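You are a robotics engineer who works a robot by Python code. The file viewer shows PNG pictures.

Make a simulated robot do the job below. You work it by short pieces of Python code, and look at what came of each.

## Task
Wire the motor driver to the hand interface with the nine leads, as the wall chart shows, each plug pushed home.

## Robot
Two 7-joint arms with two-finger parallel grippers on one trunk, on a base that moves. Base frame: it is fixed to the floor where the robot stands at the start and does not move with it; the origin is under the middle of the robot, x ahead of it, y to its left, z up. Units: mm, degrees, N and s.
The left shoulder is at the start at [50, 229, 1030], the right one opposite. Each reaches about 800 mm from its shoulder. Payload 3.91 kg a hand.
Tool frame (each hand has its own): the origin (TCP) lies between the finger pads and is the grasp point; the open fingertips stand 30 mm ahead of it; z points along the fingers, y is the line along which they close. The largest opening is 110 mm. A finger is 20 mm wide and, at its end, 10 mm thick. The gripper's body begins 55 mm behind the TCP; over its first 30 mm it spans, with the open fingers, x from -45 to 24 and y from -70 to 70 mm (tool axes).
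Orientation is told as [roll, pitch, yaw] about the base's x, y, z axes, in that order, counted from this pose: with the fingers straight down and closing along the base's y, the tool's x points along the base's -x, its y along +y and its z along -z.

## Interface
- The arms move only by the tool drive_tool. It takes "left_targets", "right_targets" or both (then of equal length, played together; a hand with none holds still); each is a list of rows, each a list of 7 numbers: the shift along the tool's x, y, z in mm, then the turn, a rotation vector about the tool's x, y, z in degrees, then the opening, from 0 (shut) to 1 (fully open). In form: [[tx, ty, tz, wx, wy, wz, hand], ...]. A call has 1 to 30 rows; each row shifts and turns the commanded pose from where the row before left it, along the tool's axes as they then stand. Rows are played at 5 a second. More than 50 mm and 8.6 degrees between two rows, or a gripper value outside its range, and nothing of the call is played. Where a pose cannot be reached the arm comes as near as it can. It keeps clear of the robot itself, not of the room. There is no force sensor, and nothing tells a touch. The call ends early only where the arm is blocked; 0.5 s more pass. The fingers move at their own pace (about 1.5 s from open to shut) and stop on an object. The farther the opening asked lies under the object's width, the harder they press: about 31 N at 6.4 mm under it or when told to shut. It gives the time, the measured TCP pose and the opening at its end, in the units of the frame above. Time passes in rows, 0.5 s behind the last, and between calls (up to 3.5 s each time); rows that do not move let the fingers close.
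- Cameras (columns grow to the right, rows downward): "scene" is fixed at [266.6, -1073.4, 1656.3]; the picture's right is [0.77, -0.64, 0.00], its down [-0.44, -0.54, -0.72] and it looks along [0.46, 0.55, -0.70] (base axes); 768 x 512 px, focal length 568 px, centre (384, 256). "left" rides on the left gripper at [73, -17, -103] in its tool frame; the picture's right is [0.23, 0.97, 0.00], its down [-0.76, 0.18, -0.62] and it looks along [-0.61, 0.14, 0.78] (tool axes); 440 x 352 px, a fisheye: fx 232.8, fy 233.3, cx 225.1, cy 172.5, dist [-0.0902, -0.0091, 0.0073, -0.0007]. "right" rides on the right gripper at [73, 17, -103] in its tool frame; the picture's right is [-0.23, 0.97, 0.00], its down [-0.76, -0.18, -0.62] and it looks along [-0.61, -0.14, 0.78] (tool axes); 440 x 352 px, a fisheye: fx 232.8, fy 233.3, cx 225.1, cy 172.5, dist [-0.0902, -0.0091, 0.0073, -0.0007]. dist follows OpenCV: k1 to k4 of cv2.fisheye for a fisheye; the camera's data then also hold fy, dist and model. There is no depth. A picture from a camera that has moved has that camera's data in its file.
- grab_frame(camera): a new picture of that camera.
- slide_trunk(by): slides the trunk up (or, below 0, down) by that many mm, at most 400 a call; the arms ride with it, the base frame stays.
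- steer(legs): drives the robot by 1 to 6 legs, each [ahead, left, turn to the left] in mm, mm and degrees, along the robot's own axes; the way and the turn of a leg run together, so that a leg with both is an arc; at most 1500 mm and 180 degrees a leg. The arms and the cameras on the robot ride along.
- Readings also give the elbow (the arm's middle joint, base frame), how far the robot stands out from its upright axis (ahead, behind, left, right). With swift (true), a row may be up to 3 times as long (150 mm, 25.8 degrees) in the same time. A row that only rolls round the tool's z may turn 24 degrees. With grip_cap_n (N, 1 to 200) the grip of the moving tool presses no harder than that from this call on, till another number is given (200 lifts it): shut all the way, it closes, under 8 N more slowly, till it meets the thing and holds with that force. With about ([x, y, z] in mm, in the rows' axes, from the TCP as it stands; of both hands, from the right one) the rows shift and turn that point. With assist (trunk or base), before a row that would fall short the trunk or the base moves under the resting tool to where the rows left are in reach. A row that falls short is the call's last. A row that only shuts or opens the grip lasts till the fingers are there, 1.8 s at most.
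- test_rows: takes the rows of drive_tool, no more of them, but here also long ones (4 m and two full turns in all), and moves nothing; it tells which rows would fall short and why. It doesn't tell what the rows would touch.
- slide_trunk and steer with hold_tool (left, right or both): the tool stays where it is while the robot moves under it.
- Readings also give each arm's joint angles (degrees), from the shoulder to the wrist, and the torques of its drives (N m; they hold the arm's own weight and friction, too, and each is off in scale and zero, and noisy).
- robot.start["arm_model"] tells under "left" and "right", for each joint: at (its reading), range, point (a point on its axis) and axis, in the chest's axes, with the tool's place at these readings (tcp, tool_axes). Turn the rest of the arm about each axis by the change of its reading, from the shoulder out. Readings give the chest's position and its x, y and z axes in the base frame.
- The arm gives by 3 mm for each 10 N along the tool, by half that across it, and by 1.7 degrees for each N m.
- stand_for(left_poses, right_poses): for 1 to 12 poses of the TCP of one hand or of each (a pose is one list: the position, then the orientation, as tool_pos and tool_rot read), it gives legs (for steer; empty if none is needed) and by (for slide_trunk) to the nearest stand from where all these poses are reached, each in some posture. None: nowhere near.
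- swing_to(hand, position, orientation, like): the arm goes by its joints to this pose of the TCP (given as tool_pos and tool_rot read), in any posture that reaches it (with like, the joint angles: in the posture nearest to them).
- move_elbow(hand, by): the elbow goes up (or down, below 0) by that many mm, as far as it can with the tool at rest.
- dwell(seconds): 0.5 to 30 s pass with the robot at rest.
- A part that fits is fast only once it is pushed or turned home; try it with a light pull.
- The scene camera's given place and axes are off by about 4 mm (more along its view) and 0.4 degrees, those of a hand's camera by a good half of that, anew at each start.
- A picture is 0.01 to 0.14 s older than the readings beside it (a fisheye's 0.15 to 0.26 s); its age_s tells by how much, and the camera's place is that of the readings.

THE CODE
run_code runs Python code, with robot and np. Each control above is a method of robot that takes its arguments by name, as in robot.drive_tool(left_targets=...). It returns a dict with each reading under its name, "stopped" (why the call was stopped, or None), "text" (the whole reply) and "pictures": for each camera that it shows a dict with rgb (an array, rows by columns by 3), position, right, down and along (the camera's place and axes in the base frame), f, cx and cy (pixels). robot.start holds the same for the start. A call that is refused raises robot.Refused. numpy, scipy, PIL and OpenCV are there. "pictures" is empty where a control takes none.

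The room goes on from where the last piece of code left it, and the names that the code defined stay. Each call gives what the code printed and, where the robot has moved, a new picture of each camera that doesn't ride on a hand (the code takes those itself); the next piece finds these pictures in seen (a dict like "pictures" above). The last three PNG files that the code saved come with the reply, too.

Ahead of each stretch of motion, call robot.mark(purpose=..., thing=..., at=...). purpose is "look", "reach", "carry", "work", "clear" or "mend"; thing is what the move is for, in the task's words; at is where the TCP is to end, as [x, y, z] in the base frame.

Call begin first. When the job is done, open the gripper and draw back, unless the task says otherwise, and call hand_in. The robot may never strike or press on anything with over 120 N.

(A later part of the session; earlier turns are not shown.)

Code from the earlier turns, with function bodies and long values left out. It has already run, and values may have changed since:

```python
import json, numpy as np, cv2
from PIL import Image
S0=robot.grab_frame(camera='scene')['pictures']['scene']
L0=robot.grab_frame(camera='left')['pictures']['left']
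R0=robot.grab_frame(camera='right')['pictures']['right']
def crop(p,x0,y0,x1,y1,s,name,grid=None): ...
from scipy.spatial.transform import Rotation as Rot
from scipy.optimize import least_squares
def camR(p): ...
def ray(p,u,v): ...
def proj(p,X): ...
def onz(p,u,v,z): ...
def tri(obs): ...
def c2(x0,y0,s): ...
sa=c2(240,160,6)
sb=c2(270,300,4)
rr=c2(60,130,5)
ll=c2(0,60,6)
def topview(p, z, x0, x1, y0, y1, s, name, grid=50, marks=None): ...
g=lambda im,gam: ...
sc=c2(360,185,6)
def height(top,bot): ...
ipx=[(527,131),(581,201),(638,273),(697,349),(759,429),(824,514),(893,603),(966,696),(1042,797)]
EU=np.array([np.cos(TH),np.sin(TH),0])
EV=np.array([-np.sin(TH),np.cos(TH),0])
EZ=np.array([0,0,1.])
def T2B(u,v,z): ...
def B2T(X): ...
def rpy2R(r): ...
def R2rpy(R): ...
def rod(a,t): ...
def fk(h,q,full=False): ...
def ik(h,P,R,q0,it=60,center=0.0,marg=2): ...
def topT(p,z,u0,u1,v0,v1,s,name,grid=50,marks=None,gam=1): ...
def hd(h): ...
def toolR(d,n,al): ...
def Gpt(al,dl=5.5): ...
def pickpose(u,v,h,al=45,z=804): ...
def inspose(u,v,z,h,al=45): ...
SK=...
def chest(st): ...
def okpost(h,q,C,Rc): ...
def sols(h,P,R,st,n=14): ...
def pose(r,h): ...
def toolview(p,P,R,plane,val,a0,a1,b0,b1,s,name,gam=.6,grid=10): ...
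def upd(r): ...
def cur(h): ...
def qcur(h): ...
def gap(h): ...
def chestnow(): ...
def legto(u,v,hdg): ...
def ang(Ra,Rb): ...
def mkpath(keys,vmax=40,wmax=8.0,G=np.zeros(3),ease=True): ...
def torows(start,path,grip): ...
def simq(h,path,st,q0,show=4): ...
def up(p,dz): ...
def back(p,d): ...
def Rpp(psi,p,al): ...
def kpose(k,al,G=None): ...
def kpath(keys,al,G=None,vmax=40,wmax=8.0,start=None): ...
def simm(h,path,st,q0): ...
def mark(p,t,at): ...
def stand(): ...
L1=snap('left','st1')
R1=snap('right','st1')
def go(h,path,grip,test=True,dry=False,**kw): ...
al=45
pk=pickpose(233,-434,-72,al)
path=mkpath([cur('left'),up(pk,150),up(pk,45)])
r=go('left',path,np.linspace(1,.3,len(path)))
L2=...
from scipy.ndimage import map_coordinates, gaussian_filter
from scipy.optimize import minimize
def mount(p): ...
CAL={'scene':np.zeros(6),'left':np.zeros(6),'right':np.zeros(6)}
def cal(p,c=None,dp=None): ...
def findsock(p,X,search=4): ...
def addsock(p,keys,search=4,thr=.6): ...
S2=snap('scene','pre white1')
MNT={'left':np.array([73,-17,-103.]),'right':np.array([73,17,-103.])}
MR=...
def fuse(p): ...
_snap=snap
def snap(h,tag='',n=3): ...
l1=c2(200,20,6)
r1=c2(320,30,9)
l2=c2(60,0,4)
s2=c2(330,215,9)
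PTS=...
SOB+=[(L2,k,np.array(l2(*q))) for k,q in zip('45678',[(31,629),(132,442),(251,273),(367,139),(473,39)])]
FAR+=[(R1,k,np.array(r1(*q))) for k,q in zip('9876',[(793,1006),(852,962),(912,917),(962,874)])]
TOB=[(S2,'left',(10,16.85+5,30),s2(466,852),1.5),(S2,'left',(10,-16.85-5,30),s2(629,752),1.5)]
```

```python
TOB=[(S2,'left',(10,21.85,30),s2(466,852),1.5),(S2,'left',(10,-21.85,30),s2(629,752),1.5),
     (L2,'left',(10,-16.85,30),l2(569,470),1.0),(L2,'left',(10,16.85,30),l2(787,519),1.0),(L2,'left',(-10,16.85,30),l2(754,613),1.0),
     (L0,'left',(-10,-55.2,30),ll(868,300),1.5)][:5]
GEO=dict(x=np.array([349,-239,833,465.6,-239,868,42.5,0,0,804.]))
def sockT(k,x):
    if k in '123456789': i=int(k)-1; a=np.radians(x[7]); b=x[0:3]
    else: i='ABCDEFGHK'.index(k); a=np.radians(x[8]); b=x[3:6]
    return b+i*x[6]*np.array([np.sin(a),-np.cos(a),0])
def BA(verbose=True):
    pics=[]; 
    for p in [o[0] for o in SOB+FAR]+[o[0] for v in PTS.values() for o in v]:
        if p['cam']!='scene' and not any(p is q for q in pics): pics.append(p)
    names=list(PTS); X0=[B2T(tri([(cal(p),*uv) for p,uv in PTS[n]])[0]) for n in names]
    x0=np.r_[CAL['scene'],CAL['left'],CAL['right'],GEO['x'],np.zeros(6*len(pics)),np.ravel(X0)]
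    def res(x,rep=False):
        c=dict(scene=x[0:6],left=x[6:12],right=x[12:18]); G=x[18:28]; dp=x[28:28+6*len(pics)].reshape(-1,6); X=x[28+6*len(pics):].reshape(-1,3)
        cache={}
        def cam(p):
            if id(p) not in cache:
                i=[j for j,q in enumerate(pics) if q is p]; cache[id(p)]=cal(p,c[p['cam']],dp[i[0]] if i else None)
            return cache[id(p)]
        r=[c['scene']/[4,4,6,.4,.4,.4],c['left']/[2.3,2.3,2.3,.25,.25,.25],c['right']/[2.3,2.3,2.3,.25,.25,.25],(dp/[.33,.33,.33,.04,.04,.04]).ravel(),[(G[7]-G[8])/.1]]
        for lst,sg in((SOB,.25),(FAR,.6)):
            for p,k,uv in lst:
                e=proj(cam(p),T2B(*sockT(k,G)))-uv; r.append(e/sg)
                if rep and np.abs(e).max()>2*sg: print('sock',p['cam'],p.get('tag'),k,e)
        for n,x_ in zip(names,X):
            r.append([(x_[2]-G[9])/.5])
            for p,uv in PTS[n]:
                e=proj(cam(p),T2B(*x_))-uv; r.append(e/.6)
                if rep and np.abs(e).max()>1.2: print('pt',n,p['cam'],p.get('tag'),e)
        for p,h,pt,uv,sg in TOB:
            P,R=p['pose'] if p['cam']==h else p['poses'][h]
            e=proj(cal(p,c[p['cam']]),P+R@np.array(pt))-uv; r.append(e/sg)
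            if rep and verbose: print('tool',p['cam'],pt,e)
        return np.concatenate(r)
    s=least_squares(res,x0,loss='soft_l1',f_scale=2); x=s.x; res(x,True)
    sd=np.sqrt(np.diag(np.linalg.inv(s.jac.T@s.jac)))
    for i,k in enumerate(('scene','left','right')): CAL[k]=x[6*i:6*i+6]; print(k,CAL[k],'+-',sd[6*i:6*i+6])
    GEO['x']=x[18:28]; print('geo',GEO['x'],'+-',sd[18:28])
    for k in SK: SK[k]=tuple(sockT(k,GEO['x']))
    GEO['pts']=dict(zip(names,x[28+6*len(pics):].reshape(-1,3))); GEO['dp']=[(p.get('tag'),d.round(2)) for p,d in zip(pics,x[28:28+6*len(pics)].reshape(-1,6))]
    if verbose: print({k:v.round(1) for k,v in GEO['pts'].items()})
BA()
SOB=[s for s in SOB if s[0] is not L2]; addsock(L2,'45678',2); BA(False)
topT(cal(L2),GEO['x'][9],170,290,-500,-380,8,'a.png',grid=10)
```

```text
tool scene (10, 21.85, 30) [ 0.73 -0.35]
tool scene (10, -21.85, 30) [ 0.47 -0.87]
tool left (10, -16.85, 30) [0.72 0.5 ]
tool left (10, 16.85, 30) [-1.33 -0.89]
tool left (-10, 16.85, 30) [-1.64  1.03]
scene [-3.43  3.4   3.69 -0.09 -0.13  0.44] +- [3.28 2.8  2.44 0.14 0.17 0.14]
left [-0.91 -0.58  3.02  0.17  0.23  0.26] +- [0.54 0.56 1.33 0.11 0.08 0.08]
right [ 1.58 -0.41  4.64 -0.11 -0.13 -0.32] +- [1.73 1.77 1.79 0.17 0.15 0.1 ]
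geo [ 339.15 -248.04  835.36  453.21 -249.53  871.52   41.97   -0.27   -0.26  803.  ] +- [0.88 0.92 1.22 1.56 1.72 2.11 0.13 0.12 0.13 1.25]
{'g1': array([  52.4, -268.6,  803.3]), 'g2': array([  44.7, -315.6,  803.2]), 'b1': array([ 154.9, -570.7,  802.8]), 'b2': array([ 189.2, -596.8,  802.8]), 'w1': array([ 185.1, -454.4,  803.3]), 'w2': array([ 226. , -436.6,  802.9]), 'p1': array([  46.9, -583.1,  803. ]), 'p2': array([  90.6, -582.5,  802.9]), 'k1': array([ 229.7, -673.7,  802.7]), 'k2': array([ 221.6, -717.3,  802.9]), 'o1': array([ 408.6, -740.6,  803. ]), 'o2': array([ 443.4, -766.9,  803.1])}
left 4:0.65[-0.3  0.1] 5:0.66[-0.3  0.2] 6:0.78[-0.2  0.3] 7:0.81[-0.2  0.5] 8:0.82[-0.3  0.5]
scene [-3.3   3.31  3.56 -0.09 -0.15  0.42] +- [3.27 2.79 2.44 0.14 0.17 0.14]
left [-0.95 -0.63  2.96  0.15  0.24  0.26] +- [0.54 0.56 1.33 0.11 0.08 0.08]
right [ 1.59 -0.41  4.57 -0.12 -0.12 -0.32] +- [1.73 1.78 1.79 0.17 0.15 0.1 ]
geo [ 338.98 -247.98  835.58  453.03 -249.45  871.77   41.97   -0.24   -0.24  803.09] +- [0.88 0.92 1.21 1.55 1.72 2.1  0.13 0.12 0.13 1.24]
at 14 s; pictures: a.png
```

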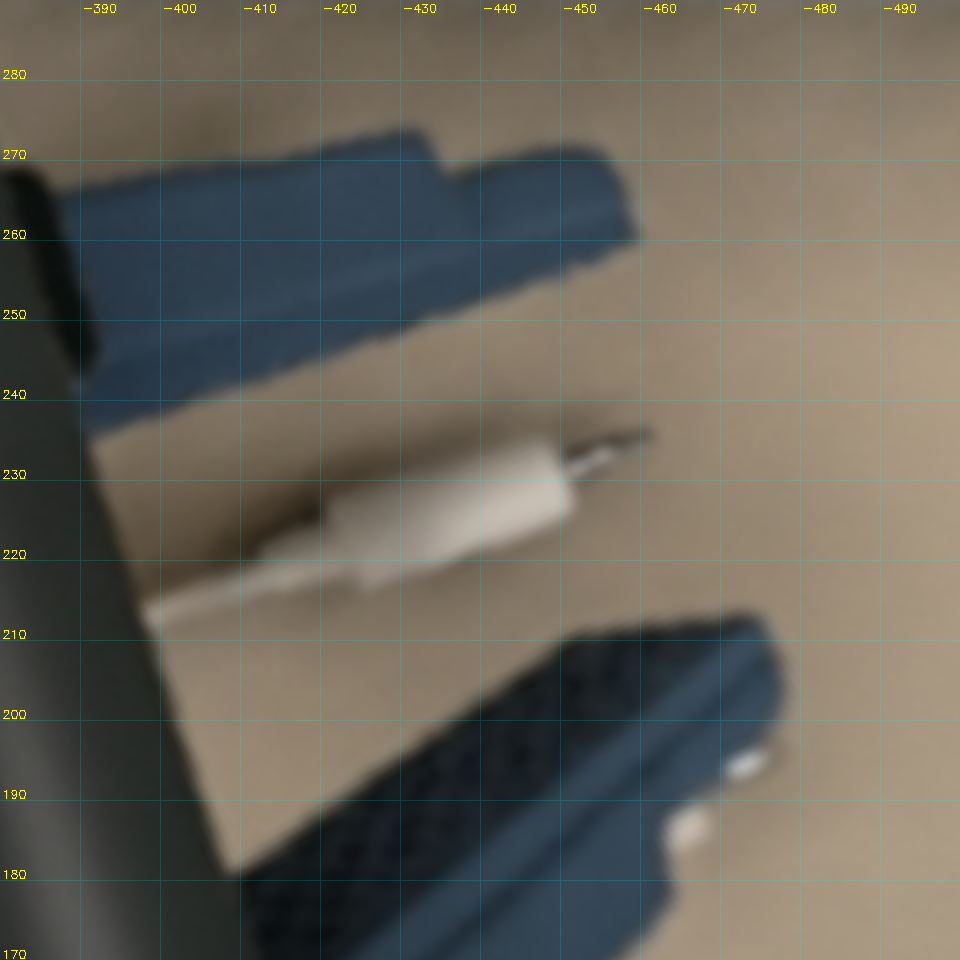

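```python
def grasp_pose(u,v,hdg,al,z=None,ahead=3.0):
    z=GEO['x'][9] if z is None else z
    return pickpose(u-ahead*np.cos(np.radians(hdg)),v-ahead*np.sin(np.radians(hdg)),hdg,al,z)
def descend_close(h,pk,op=.3,above=12):
    path=mkpath([cur(h),up(pk,above),pk],vmax=20,wmax=5); n=len(path)
    path+= [pk,pk]
    return go(h,path,[op]*(n+1)+[0])
pk=grasp_pose(226.3,-436.2,-70,45)
mark('reach','plug of the white lead',pk[0])
r=descend_close('left',pk)
L3=snap('left','grip white1'); crop(L3,170,90,290,210,8,'a.png',10)
topT(cal(L3),GEO['x'][9],190,270,-480,-390,10,'b.png',grid=10)
print(r['text'])
```

```text
t=16.1 rows=6 err=[-1.6 -1.4  3.5] ang=0.10 gap=10.9 q=[  70.   79. -102.  115.  -98.   19.  -12.]
time: 16.1
left_tool_pos: [701.6, -514.9, 829.4]
left_tool_rot: [0.0, 45.0, 92.7]
left_finger_gap: 10.9
left_joint angles: [70.1, 79.1, -101.9, 115.3, -98.5, 18.9, -12.3]
left_joint torques: [5.17, 2.48, 4.09, 0.12, 0.04, -0.14, -0.18]
left_elbow: [645.5, -121.2, 1101.7]
right_tool_pos: [144.5, -906.7, 1237.9]
right_tool_rot: [0.0, 0.0, -42.1]
right_finger_gap: 110.2
right_joint angles: [12.1, 119.0, 25.2, 103.8, -49.1, 115.2, -153.1]
right_joint torques: [3.13, 10.04, 2.83, -2.17, 0.05, 0.06, -0.05]
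right_elbow: [-106.9, -822.3, 1291.8]
left joints allow a turn about the tool's z of: [160.0, -180.0]
trunk travel left (down, up): [-349.0, 154.0]
robot x, y, heading: [199.7, -429.5, -42.1]
stands out: [460.0, 295.0, 593.0, 568.0]
chest position: [199.4, -430.1, 1130.6]
chest axes: [[0.7422, -0.6701, 0.0009], [0.6701, 0.7422, 0.0004], [-0.0009, 0.0003, 1.0]]
at 16 s; pictures: scene, a.png, b.png
```

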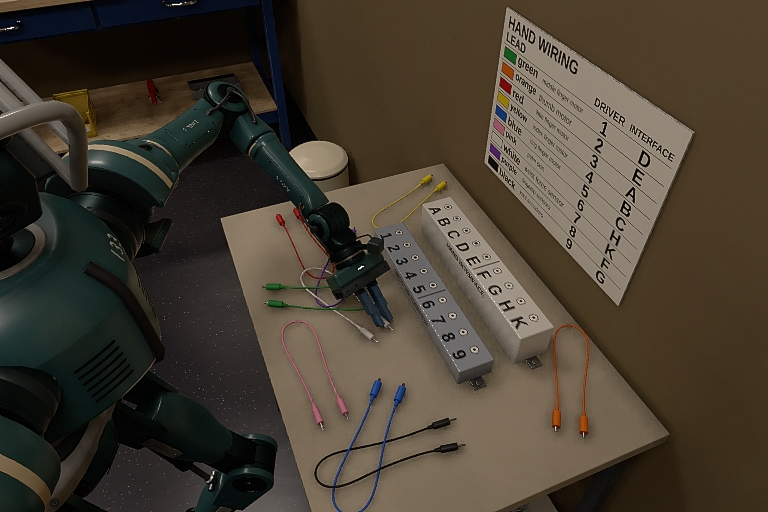

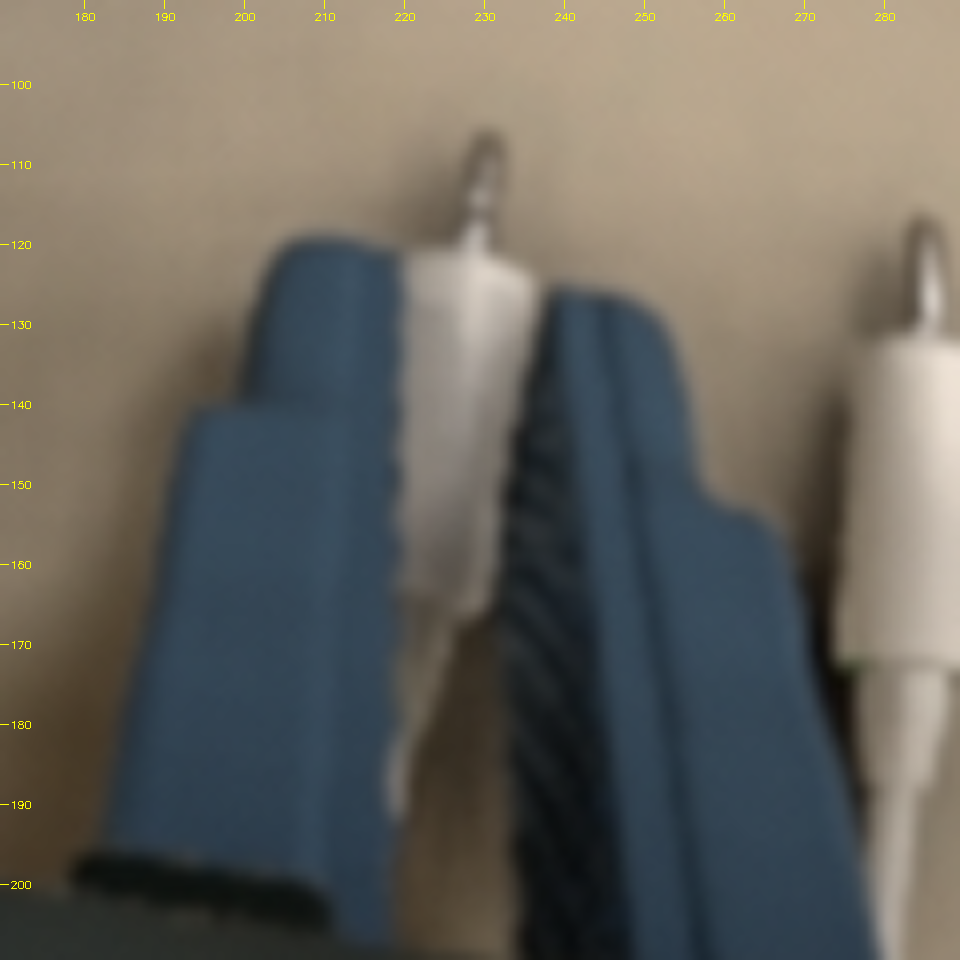

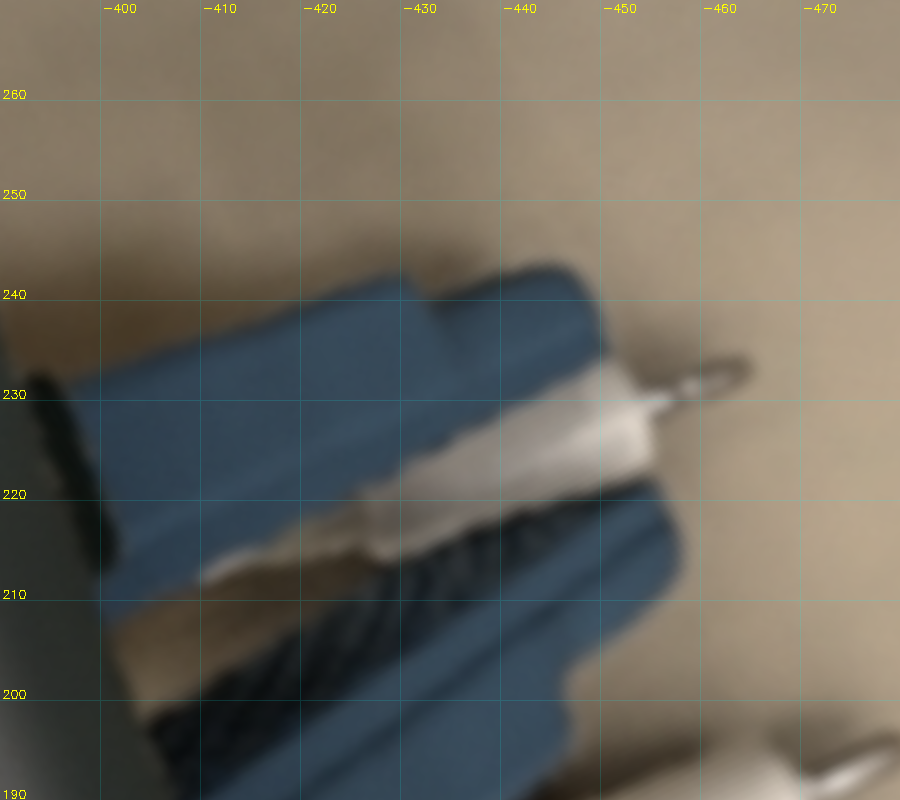

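```python
P,R=L3['pose']; print('corner z',(P+R@np.array([-10,0,30]))[2], 'fused',P,'read',cur('left')[0])
def planeview(p,P0,ex,ey,a0,a1,b0,b1,s,name,grid=5,gam=1,marks=None):
    """image of the plane P0+a*ex+b*ey; a to the right, b downward"""
    A,B=np.meshgrid(np.arange(a0,a1,1/s),np.arange(b0,b1,1/s))
    uv=proj(p,P0+A[...,None]*ex+B[...,None]*ey).astype(np.float32); im=cv2.remap(p['rgb'],uv[...,0],uv[...,1],cv2.INTER_CUBIC)
    if gam!=1: im=g(im,gam)
    if grid:
        ov=im.copy(); ga=np.arange(np.ceil(a0/grid)*grid,a1,grid); gb=np.arange(np.ceil(b0/grid)*grid,b1,grid)
        for a in ga: c=int(round((a-a0)*s)); cv2.line(ov,(c,0),(c,9999),(0,255,255),1)
        for b in gb: c=int(round((b-b0)*s)); cv2.line(ov,(0,c),(9999,c),(0,255,255),1)
        im=cv2.addWeighted(im,.87,ov,.13,0)
        for a in ga: cv2.putText(im,str(int(a)),(int((a-a0)*s)+2,12),0,.35,(255,255,0),1)
        for b in gb: cv2.putText(im,str(int(b)),(2,int((b-b0)*s)-2),0,.35,(255,255,0),1)
    for m in (marks or []): cv2.drawMarker(im,(int(round((m[0]-a0)*s)),int(round((m[1]-b0)*s))),(255,0,255),cv2.MARKER_CROSS,9,1)
    if name: Image.fromarray(im).save(name)
    return im
def dn(al): a=np.radians(al); return np.array([np.sin(a),0,np.cos(a)]),np.array([-np.cos(a),0,np.sin(a)])
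def inhand(p,al,nax,name,**kw):
    P,R=p['pose']; d,n=dn(al); return planeview(cal(p),P+R@(n*nax),-R[:,1],R@d,-20,20,-10,55,12,name,**kw)
inhand(L3,45,22.3,'a.png')
i1=topT(cal(L3),806.5,165,210,-490,-420,10,None,grid=5); i2=topT(cal(L1),806.5,165,210,-490,-420,10,None,grid=5); i3=topT(cal(S0),806.5,165,210,-490,-420,10,None,grid=5);i4=topT(cal(L2),806.5,165,210,-490,-420,10,None,grid=5)
Image.fromarray(np.vstack([np.hstack([i1,i2]),np.hstack([i3,i4])])).save('b.png')
```

```text
corner z 800.48906263232 fused [ 701.08 -515.25  828.75] read [ 701.6 -514.9  829.4]
at 16 s; pictures: a.png, b.png
```

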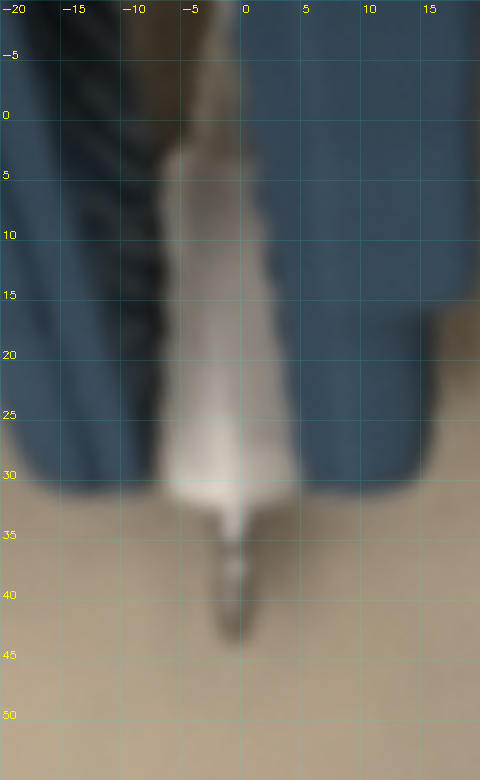

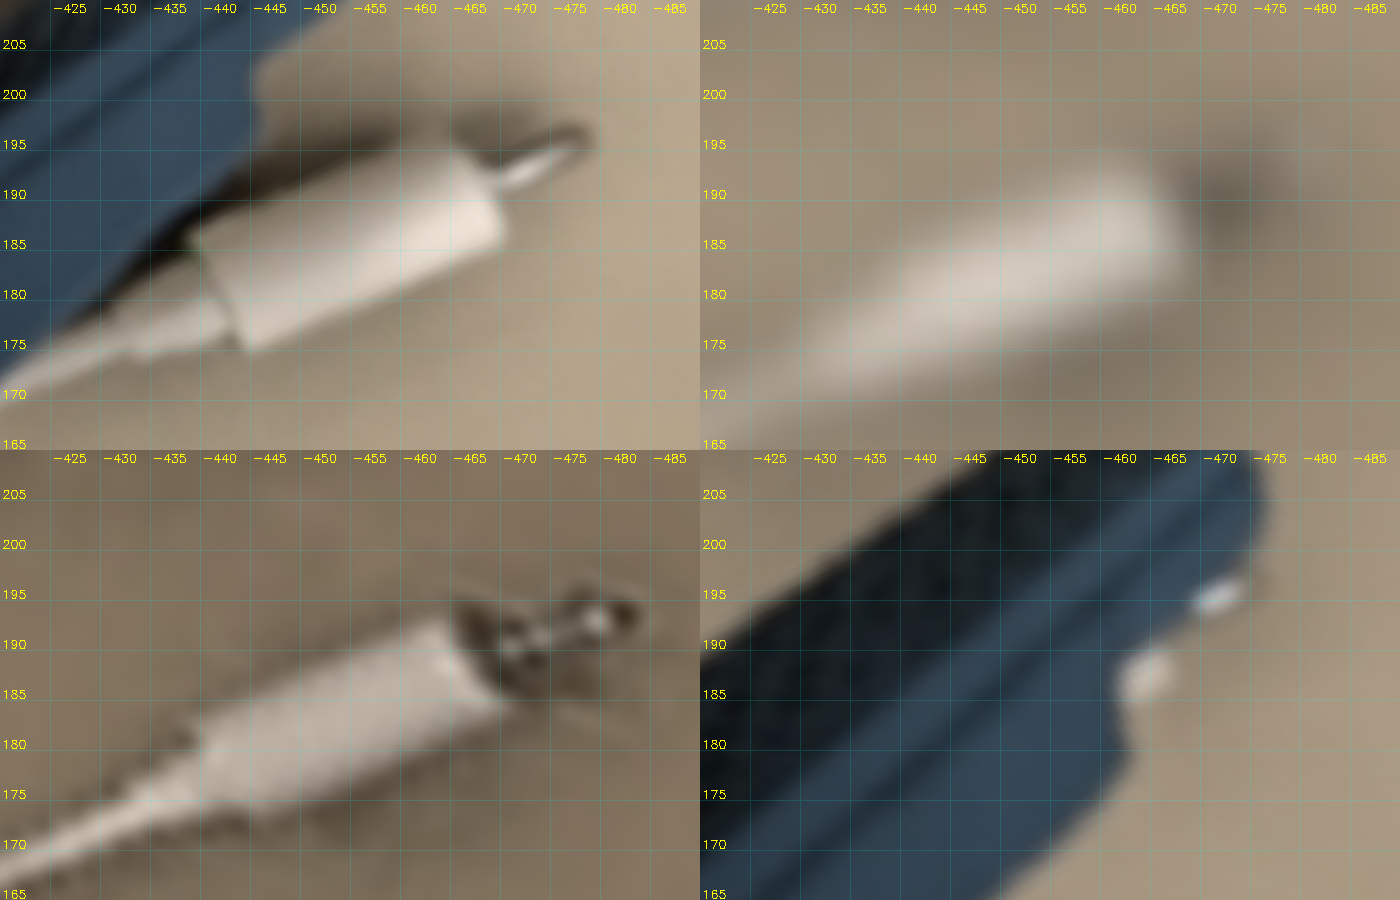

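```python
CMD={'left':(pk[0]-np.array([.3,1.2,.5]),pk[1]),'right':R1['pose']}
LOG=[]
def go(h,path,grip,test=True,dry=False,**kw):
    rows=torows(CMD[h],path,grip)
    nc=int(np.ceil(len(rows)/30)); chunks=[rows[len(rows)*i//nc:len(rows)*(i+1)//nc] for i in range(nc)]
    if test:
        tr=rows if len(rows)<=30 else torows(CMD[h],path[(len(path)-1)%2::2],.3)
        t=robot.test_rows(**{h+'_targets':tr})
        if any('would fall short' in k for k in t if k!='text') and 'would fall short: row' in t['text']:
            print('TEST:',t['text']); return None
        if dry: print('test ok',len(rows)); return True
    for c in chunks:
        r=upd(robot.drive_tool(**{h+'_targets':c},**kw))
        if r.get('stopped'): break
    P,R=cur(h)
    CMD[h]=(P,R) if r.get('stopped') else path[-1]
    e=P-path[-1][0]; LOG.append((h,r['time'],e,r[h+'_joint torques']))
    print(f"t={r['time']} rows={len(rows)} errT={np.array([e@EU,e@EV,e[2]]).round(1)} ang={ang(R,path[-1][1]):.2f} gap={gap(h)} q={qcur(h).round()} tq={r[h+'_joint torques']}")
    return r
def key_now(h,al,G=None,psi0=None):
    P,R=CMD[h]; G=Gpt(al) if G is None else G; d,n=dn(al); D=R@d; y=R[:,1]
    hv=np.cross(y,EZ) ; hv/=np.linalg.norm(hv); 
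    if hv@Rpp(0,0,al)[:,1]*0 is None: pass
    # heading psi is fixed by the closing axis
    y0=Rpp(0,0,al)[:,1]; psi=np.degrees(np.arctan2(np.cross(y0,y)[2],y0@y))
    if psi0 is not None: psi+=360*round((psi0-psi)/360)
    p=np.degrees(np.arctan2(-D[2],D@hd(psi)))
    return (*B2T(P+R@G),psi,p)
al=45; d,n=dn(al); TIP=d*43.5+n*22.3
k0=key_now('left',al,TIP); print(k0)
s=SK['7']; ph=-30
keys=[k0,(k0[0]+3,k0[1],k0[2]+35,k0[3]-3,8),(300,-485,880,-150,60),(s[0],s[1],s[2]+30,ph-180,90),(s[0],s[1],s[2]+14,ph-180,90)]
path=kpath(keys,al,TIP)
mark('carry','plug of the white lead',path[-1][0])
r=go('left',path,0)
if r:
    L4=snap('left','hover 7'); S4=snap('scene','hover 7',6); crop(L4,60,0,400,230,4,'a.png',20)
    c=proj(cal(S4),T2B(*s)).astype(int); crop(S4,c[0]-45,c[1]-45,c[0]+35,c[1]+20,12,'b.png',10)
```

```text
(np.float64(235.3831867031463), np.float64(-462.2033371036158), np.float64(803.0741274388749), np.float64(-70.0), np.float64(-5.813537099647771e-16))
t=21.2 rows=23 errT=[-0.8 -1.8 -2.3] ang=0.30 gap=10.9 q=[  94.   57. -115.  111. -143.   46. -104.] tq=[12.03, -0.27, 6.85, 0.83, -0.13, -0.04, -0.16]
at 21 s; pictures: scene, a.png, b.png
```

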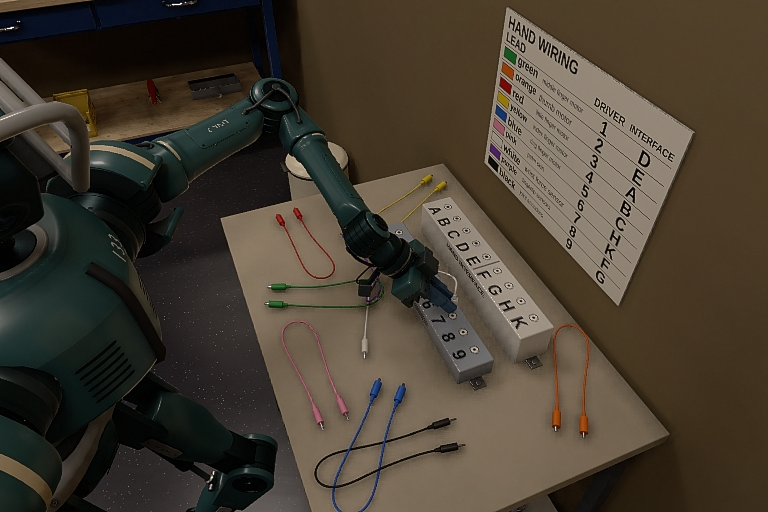

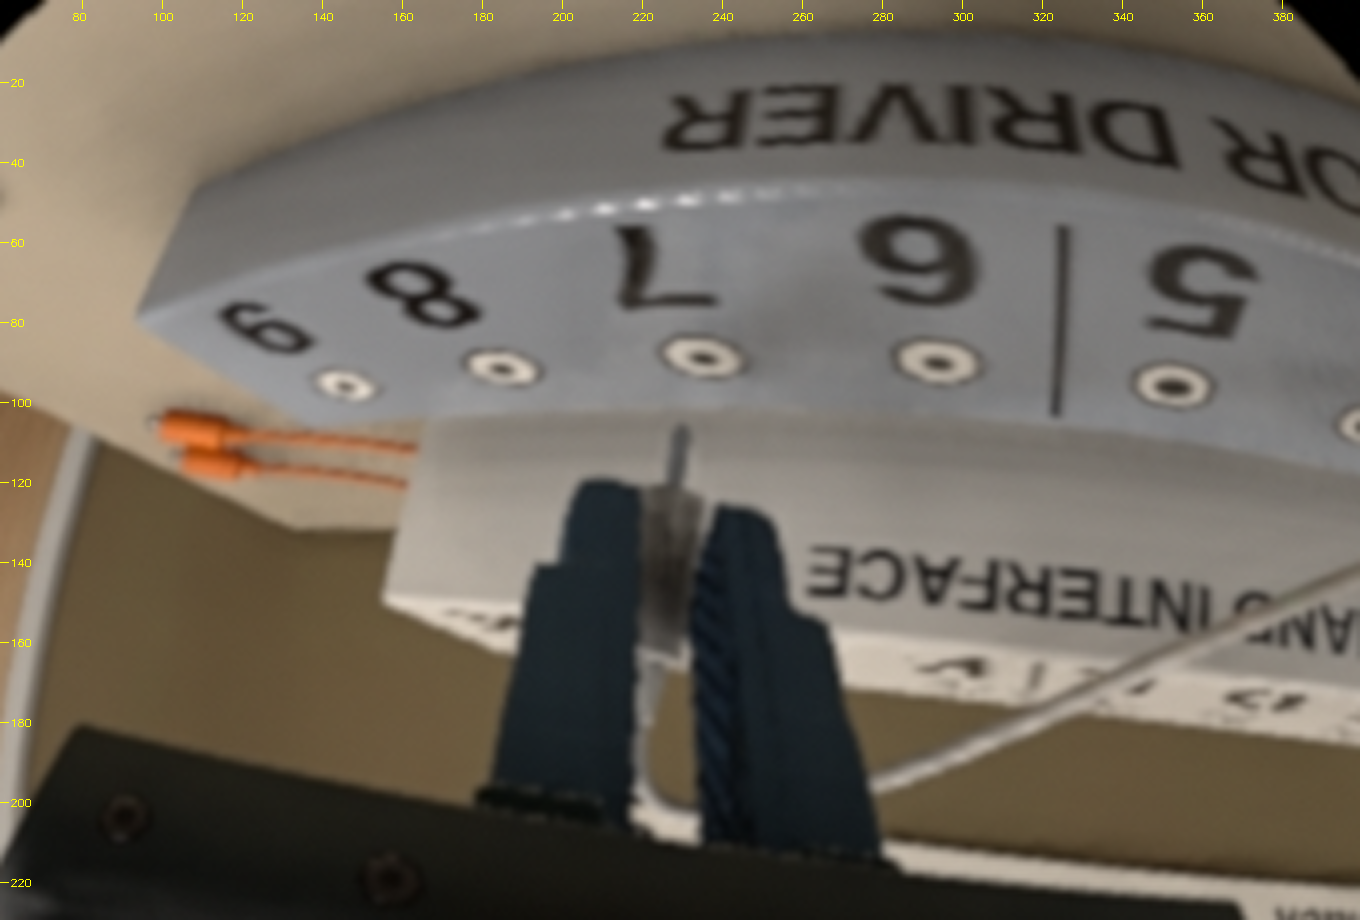

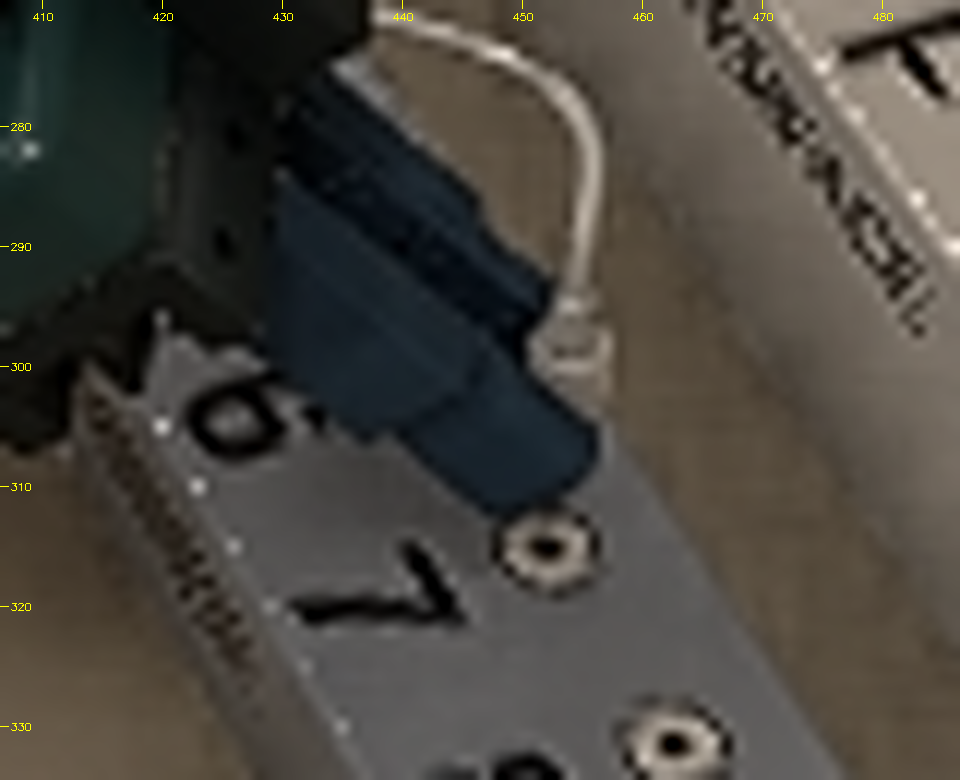

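```python
addsock(L4,'56789',5); 
TOB.append((S4,'left',(10,-10.5,30),c2(c[0]-45,c[1]-45,12)(512,515),2.0))
print(proj(cal(S4),cur('left')[0]+cur('left')[1]@np.array([10,-10.5,30])),TOB[-1][3]); TOB.pop()
BA(False); print(GEO['dp'])
inhand(L4,45,22.3,'a.png')
def overlay(p,pts,cx,cy,w,hh,s,name,gam=1):
    x0,y0=int(cx-w//2),int(cy-hh//2); x0=max(x0,0);y0=max(y0,0)
    im=cv2.resize(g(p['rgb'],gam)[y0:y0+hh,x0:x0+w],None,fx=s,fy=s,interpolation=cv2.INTER_CUBIC)
    for X,col in pts:
        uv=np.atleast_2d(proj(cal(p),np.array(X)))
        for a in uv: cv2.circle(im,(int((a[0]-x0+.5)*s),int((a[1]-y0+.5)*s)),1,col,-1)
    if name: Image.fromarray(im).save(name)
    return im
def plugpts(P,R,al,nax,dtip,rb=6,rp=1.6,Lb=28,Lp=12):
    d,n=dn(al); y=np.array([0,1.,0]); out=[]
    for dd,r_ in((dtip,rp),(dtip-Lp,rb),(dtip-Lp-Lb,rb),(dtip-Lp-Lb-10,3.3)):
        out+=[P+R@(d*dd+n*nax+r_*(np.cos(t)*n+np.sin(t)*y)) for t in np.linspace(0,2*np.pi,24,endpoint=False)]
    return out
def fingpts(P,R,gp):
    out=[]
    for sg in(-1,1):
        for y in (gp/2,gp/2+10):
            out+=[P+R@np.array([x,sg*y,30]) for x in np.arange(-10,10.1,2)]
            for x in(-10,10): out+=[P+R@np.array([x,sg*y,z]) for z in np.arange(4,30,2)]
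    return out
P,R=L4['pose']
overlay(S4,[(plugpts(P,R,45,22.3,43.5),(255,0,255)),(fingpts(P,R,11),(0,255,0)),([T2B(*SK[k]) for k in '6789'],(255,0,0))],450,303,44,44,20,'b.png',.7)
overlay(L4,[(plugpts(P,R,45,22.3,43.5),(255,0,255)),(fingpts(P,R,11),(0,255,0)),([T2B(*SK[k]) for k in '6789'],(255,0,0))],230,125,100,110,9,'c.png',.8)
print('tip',B2T(P+R@TIP),'socket',np.array(SK['7']))
```

```text
left 5:0.60[-2.  -1.8] 6:0.70[-1.7 -0.4] 7:0.68[-1.9  0.9] 8:0.72[-1.7  2.2] 9:0.75[-1.9  3.7]
[448.61 310.43] (np.float64(449.1666666666667), np.float64(312.4166666666667))
scene [-3.02  2.86  1.19 -0.13 -0.11  0.45] +- [3.17 2.71 2.19 0.14 0.16 0.13]
left [-1.19 -0.43  2.27  0.13  0.19  0.27] +- [0.4  0.53 0.69 0.08 0.08 0.07]
right [ 1.34 -0.41  5.06 -0.12 -0.15 -0.29] +- [1.72 1.76 1.69 0.17 0.15 0.1 ]
geo [ 340.43 -247.62  834.48  455.03 -248.91  870.52   42.1    -0.26   -0.26  802.48] +- [0.82 0.79 0.74 1.52 1.68 1.82 0.13 0.11 0.13 0.85]
[('pre white1', array([ 0.21, -0.57, -0.01, -0.01,  0.01,  0.  ])), ('hover 7', array([-0.27,  0.63,  0.96,  0.  ,  0.  , -0.  ])), ('st1', array([ 0.15, -0.26, -0.2 , -0.04,  0.01, -0.02])), ('st1', array([-0.02, -0.07, -0.05, -0.01,  0.01, -0.  ])), (None, array([ 0.01,  0.09, -0.01,  0.01,  0.  ,  0.01])), (None, array([-0.04,  0.23, -0.25,  0.04,  0.01,  0.01]))]
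tip [ 337.34 -501.1   848.1 ] socket [ 339.28 -500.24  834.48]
at 21 s; pictures: a.png, b.png, c.png
```

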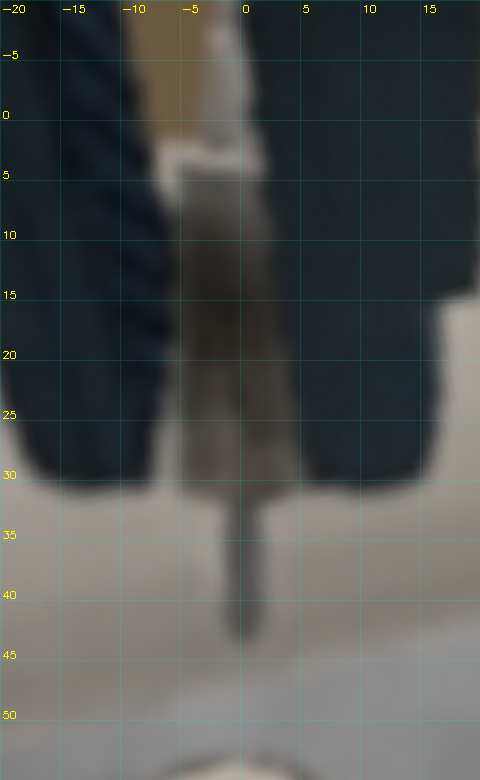

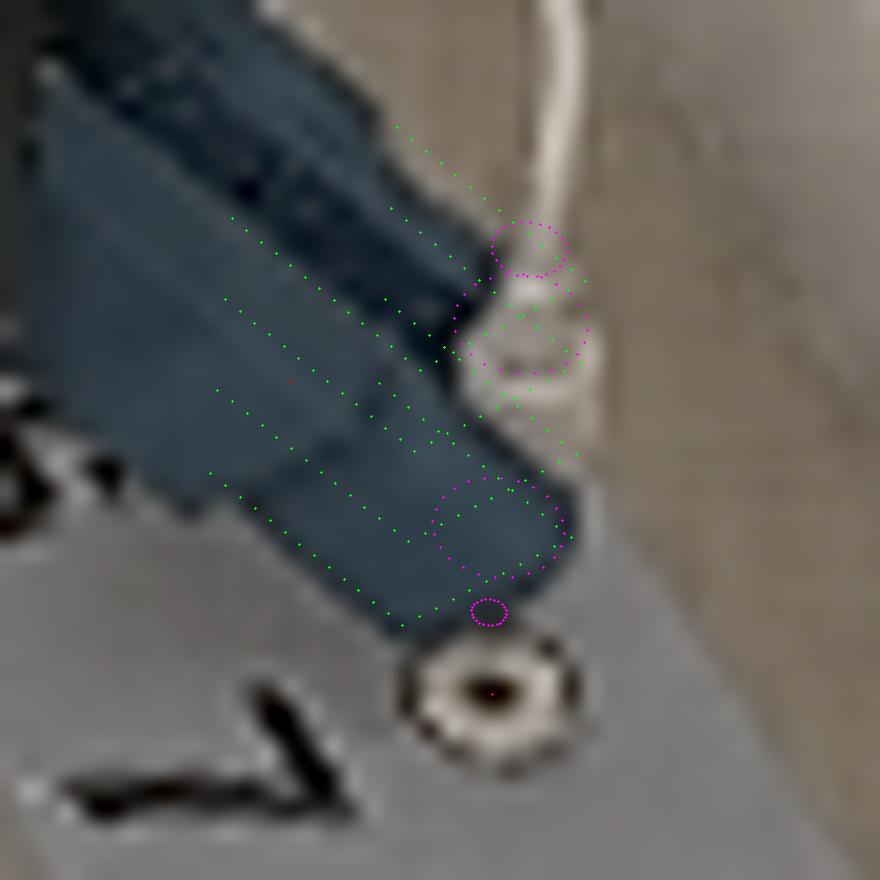

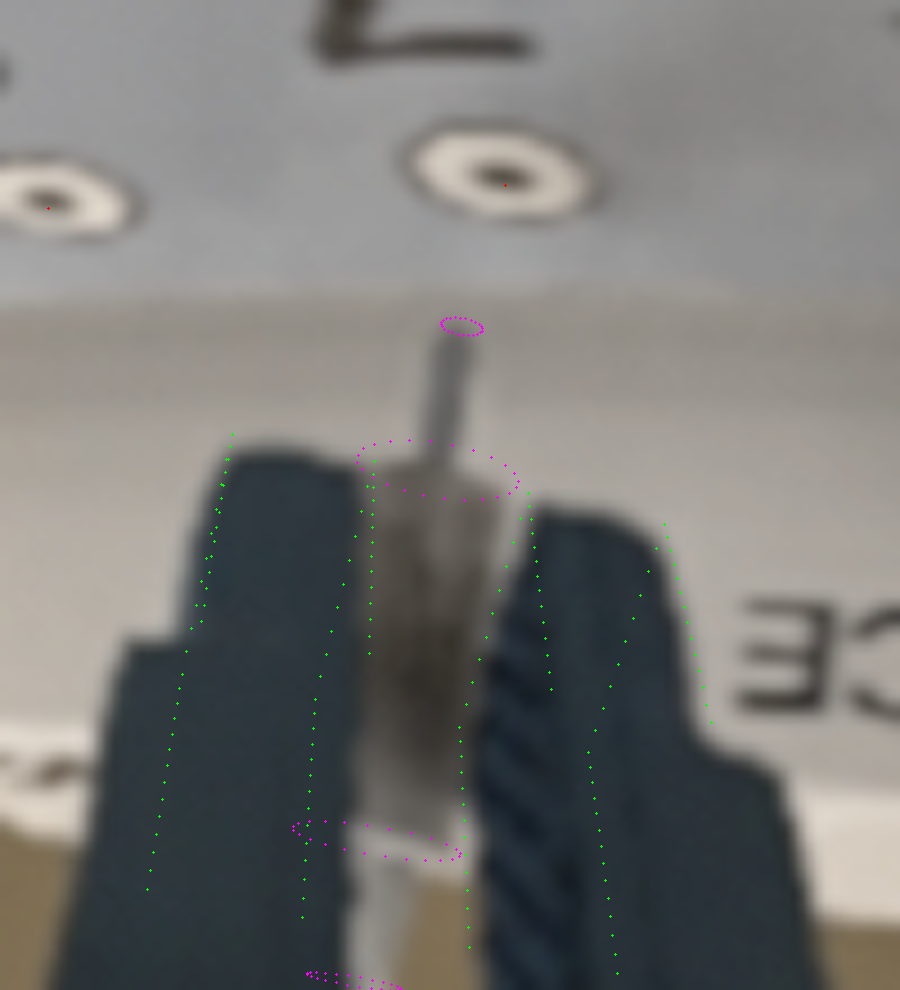

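```python
i1=topT(cal(L2),834.5,270,380,-560,-400,6,None,grid=10); i2=topT(cal(L4),834.5,270,380,-560,-400,6,None,grid=10)
Image.fromarray(np.vstack([i1,i2])).save('a.png')
i1=planeview(cal(L4),T2B(292,0,0),-EV,-EZ,400,560,-845,-785,6,None,grid=5); i2=planeview(cal(L2),T2B(292,0,0),-EV,-EZ,400,560,-845,-785,6,None,grid=5)
Image.fromarray(np.vstack([i1,i2])).save('b.png')
print(B2T(L4['position']),B2T(L2['position']))
```

```text
[ 201.5  -442.16  912.02] [ 239.21 -393.7   996.06]
at 21 s; pictures: a.png, b.png
```

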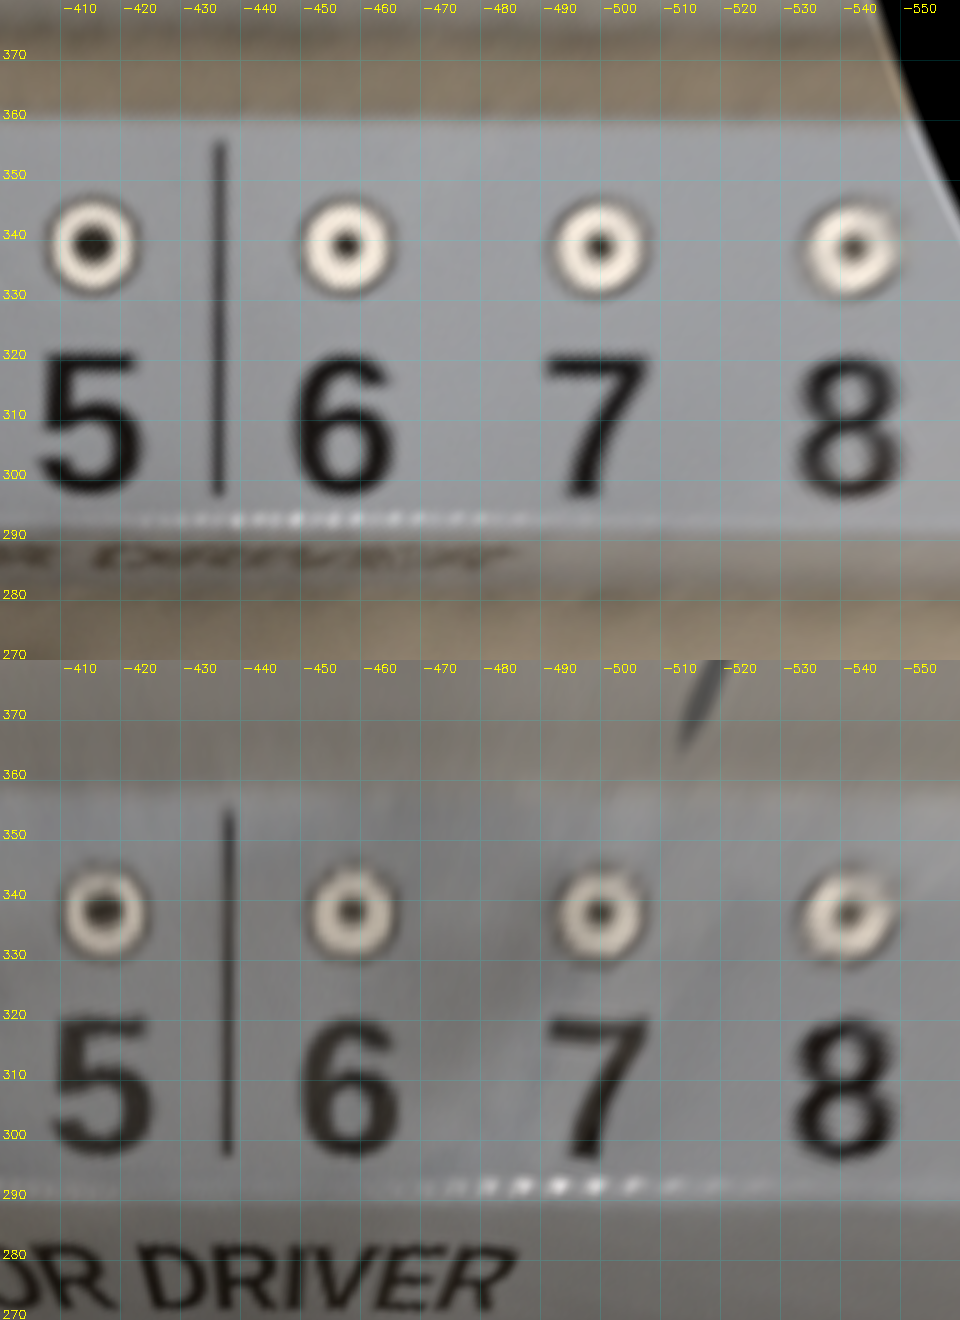

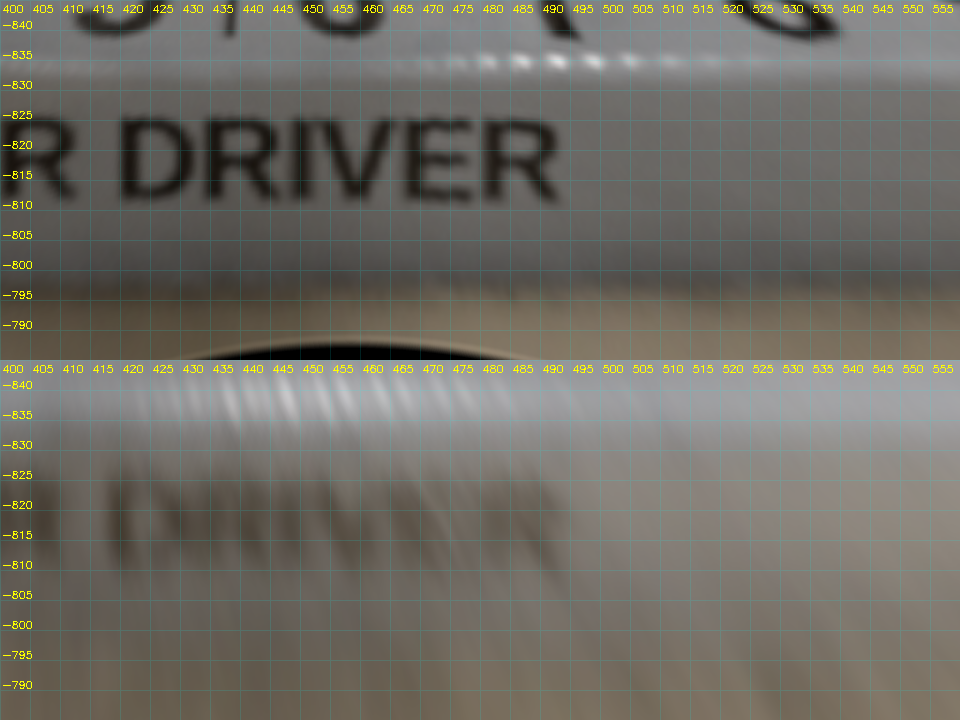

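```python
for p in (L1,L2,L3,L4): print(p['tag'],p['poses']['right'][0],'left read-fused',p['poses']['left'][0]-p['pose'][0])
crop(L3,0,0,440,230,3,'a.png',20)
topT(cal(L3),834.5,270,380,-560,-360,6,'b.png',grid=10)
```

```text
st1 [ 145.9 -906.2 1238.7] left read-fused [0.24 0.02 0.3 ]
pre white1 [ 145.9 -906.1 1238.7] left read-fused [-0.51  0.37  0.56]
grip white1 [ 144.5 -906.7 1237.9] left read-fused [0.52 0.35 0.65]
hover 7 [ 145.3 -905.2 1239.1] left read-fused [-0.16 -0.57 -0.68]
at 21 s; pictures: a.png, b.png
```

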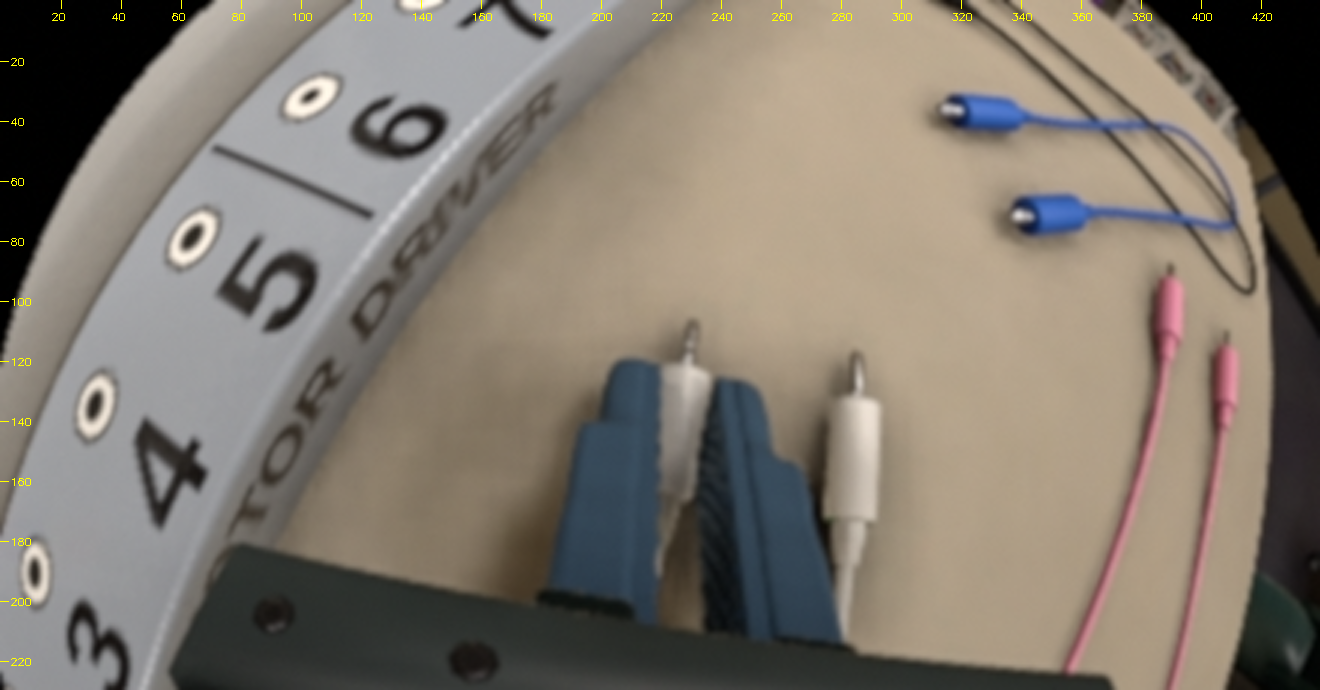

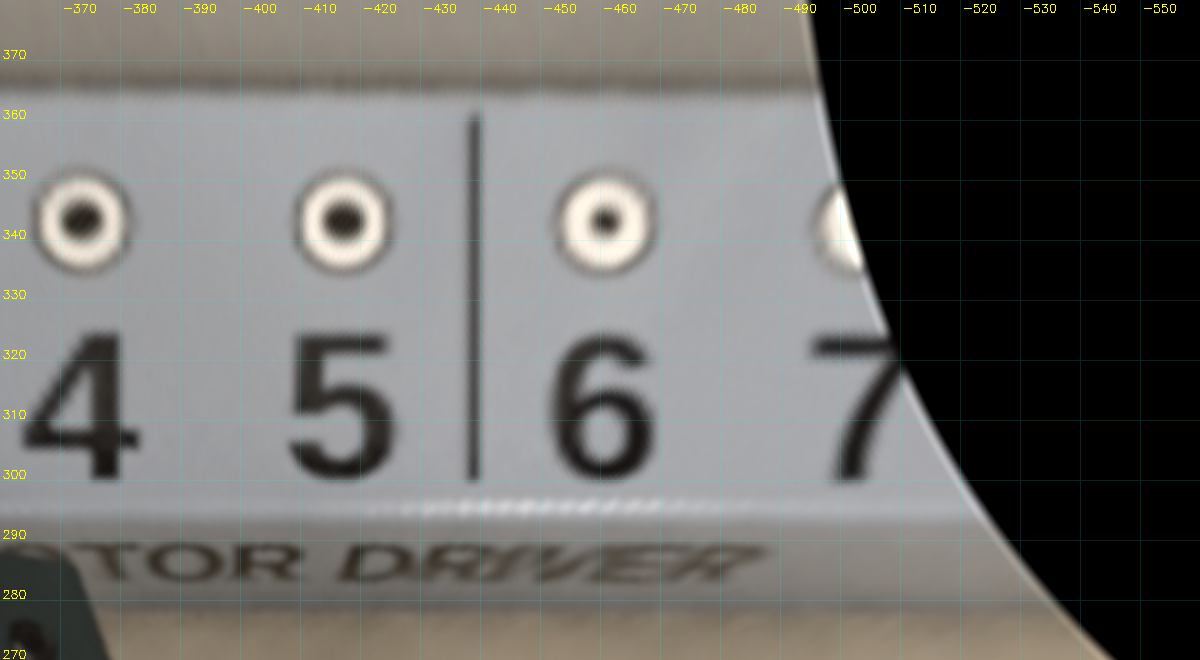

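```python
l3=c2(0,0,3)
def addsock2(p,keys,guess=None,search=3,thr=.55):
    out=[]
    for k in keys:
        X=T2B(*SK[k])
        if guess is not None: X=onz(cal(p),*guess[k],X[2])
        uv,sc_,o=findsock(p,X,search); out.append(f'{k}:{sc_:.2f}')
        if sc_>thr: SOB.append((p,k,uv))
    print(out)
addsock2(L3,'3456',dict(zip('3456',[l3(35,573),l3(95,406),l3(193,238),l3(310,97)])),1)
def freepos(p,rot=False):
    ob=[(k,uv) for q,k,uv in SOB if q is p]
    f=lambda x:np.concatenate([proj(cal(p,dp=np.r_[x[:3],x[3:6] if rot else np.zeros(3)]),T2B(*SK[k]))-uv for k,uv in ob]+([x[3:]/.1*.15] if rot else []))
    s=least_squares(f,np.zeros(6 if rot else 3)); e=s.x; return np.array([e[:3]@EU,e[:3]@EV,e[2]]),e[3:],np.abs(s.fun).max().round(2)
for p in (L2,L3,L4): print(p['tag'],freepos(p),freepos(p,True),p['age_s'])
for n,uv in dict(b1=l3(1049,214),b2=l3(982,113),p1=l3(1227,375),p2=l3(1169,308),w1=l3(853,459)).items():
    print(n,GEO['pts'][n],B2T(onz(cal(L3),*uv,802.5)),B2T(onz(cal(L3,dp=np.r_[0,0,-4,0,0,0]),*uv,802.5)))
print(robot.grab_frame(camera='left')['text'])
print({k:v for k,v in robot.grab_frame(camera='left').items() if k!='pictures'})
```

```text
['3:0.71', '4:0.70', '5:0.70', '6:0.85']
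pre white1 (array([ 0.73, -0.68, -0.6 ]), array([], dtype=float64), np.float64(0.07)) (array([ 0.72, -0.72, -0.59]), array([-0.  ,  0.  ,  0.02]), np.float64(0.04)) 0.234
grip white1 (array([ 0.63,  0.44, -4.12]), array([], dtype=float64), np.float64(0.11)) (array([ 0.59,  0.57, -4.12]), array([ 0.02, -0.01, -0.06]), np.float64(0.08)) 0.214
hover 7 (array([-0.94,  0.71,  1.25]), array([], dtype=float64), np.float64(0.13)) (array([-0.95,  0.68,  1.26]), array([ 0.02, -0.01,  0.02]), np.float64(0.12)) 0.226
b1 [ 155.35 -571.23  802.29] [ 154.72 -575.52  802.5 ] [ 156.71 -570.7   802.5 ]
b2 [ 189.77 -597.38  802.28] [ 189.92 -601.43  802.5 ] [ 190.97 -595.91  802.5 ]
p1 [  47.11 -583.58  802.47] [  43.95 -589.6   802.5 ] [  48.93 -584.4   802.5 ]
p2 [  90.91 -582.99  802.37] [  89.39 -587.38  802.5 ] [  93.15 -582.23  802.5 ]
w1 [ 185.73 -454.96  802.79] [ 185.19 -455.75  802.5 ] [ 186.36 -454.16  802.5 ]
taken
{'stopped': None, 'text': 'taken', 'taken': ''}
at 21 s; pictures: none, as the robot has not moved
```

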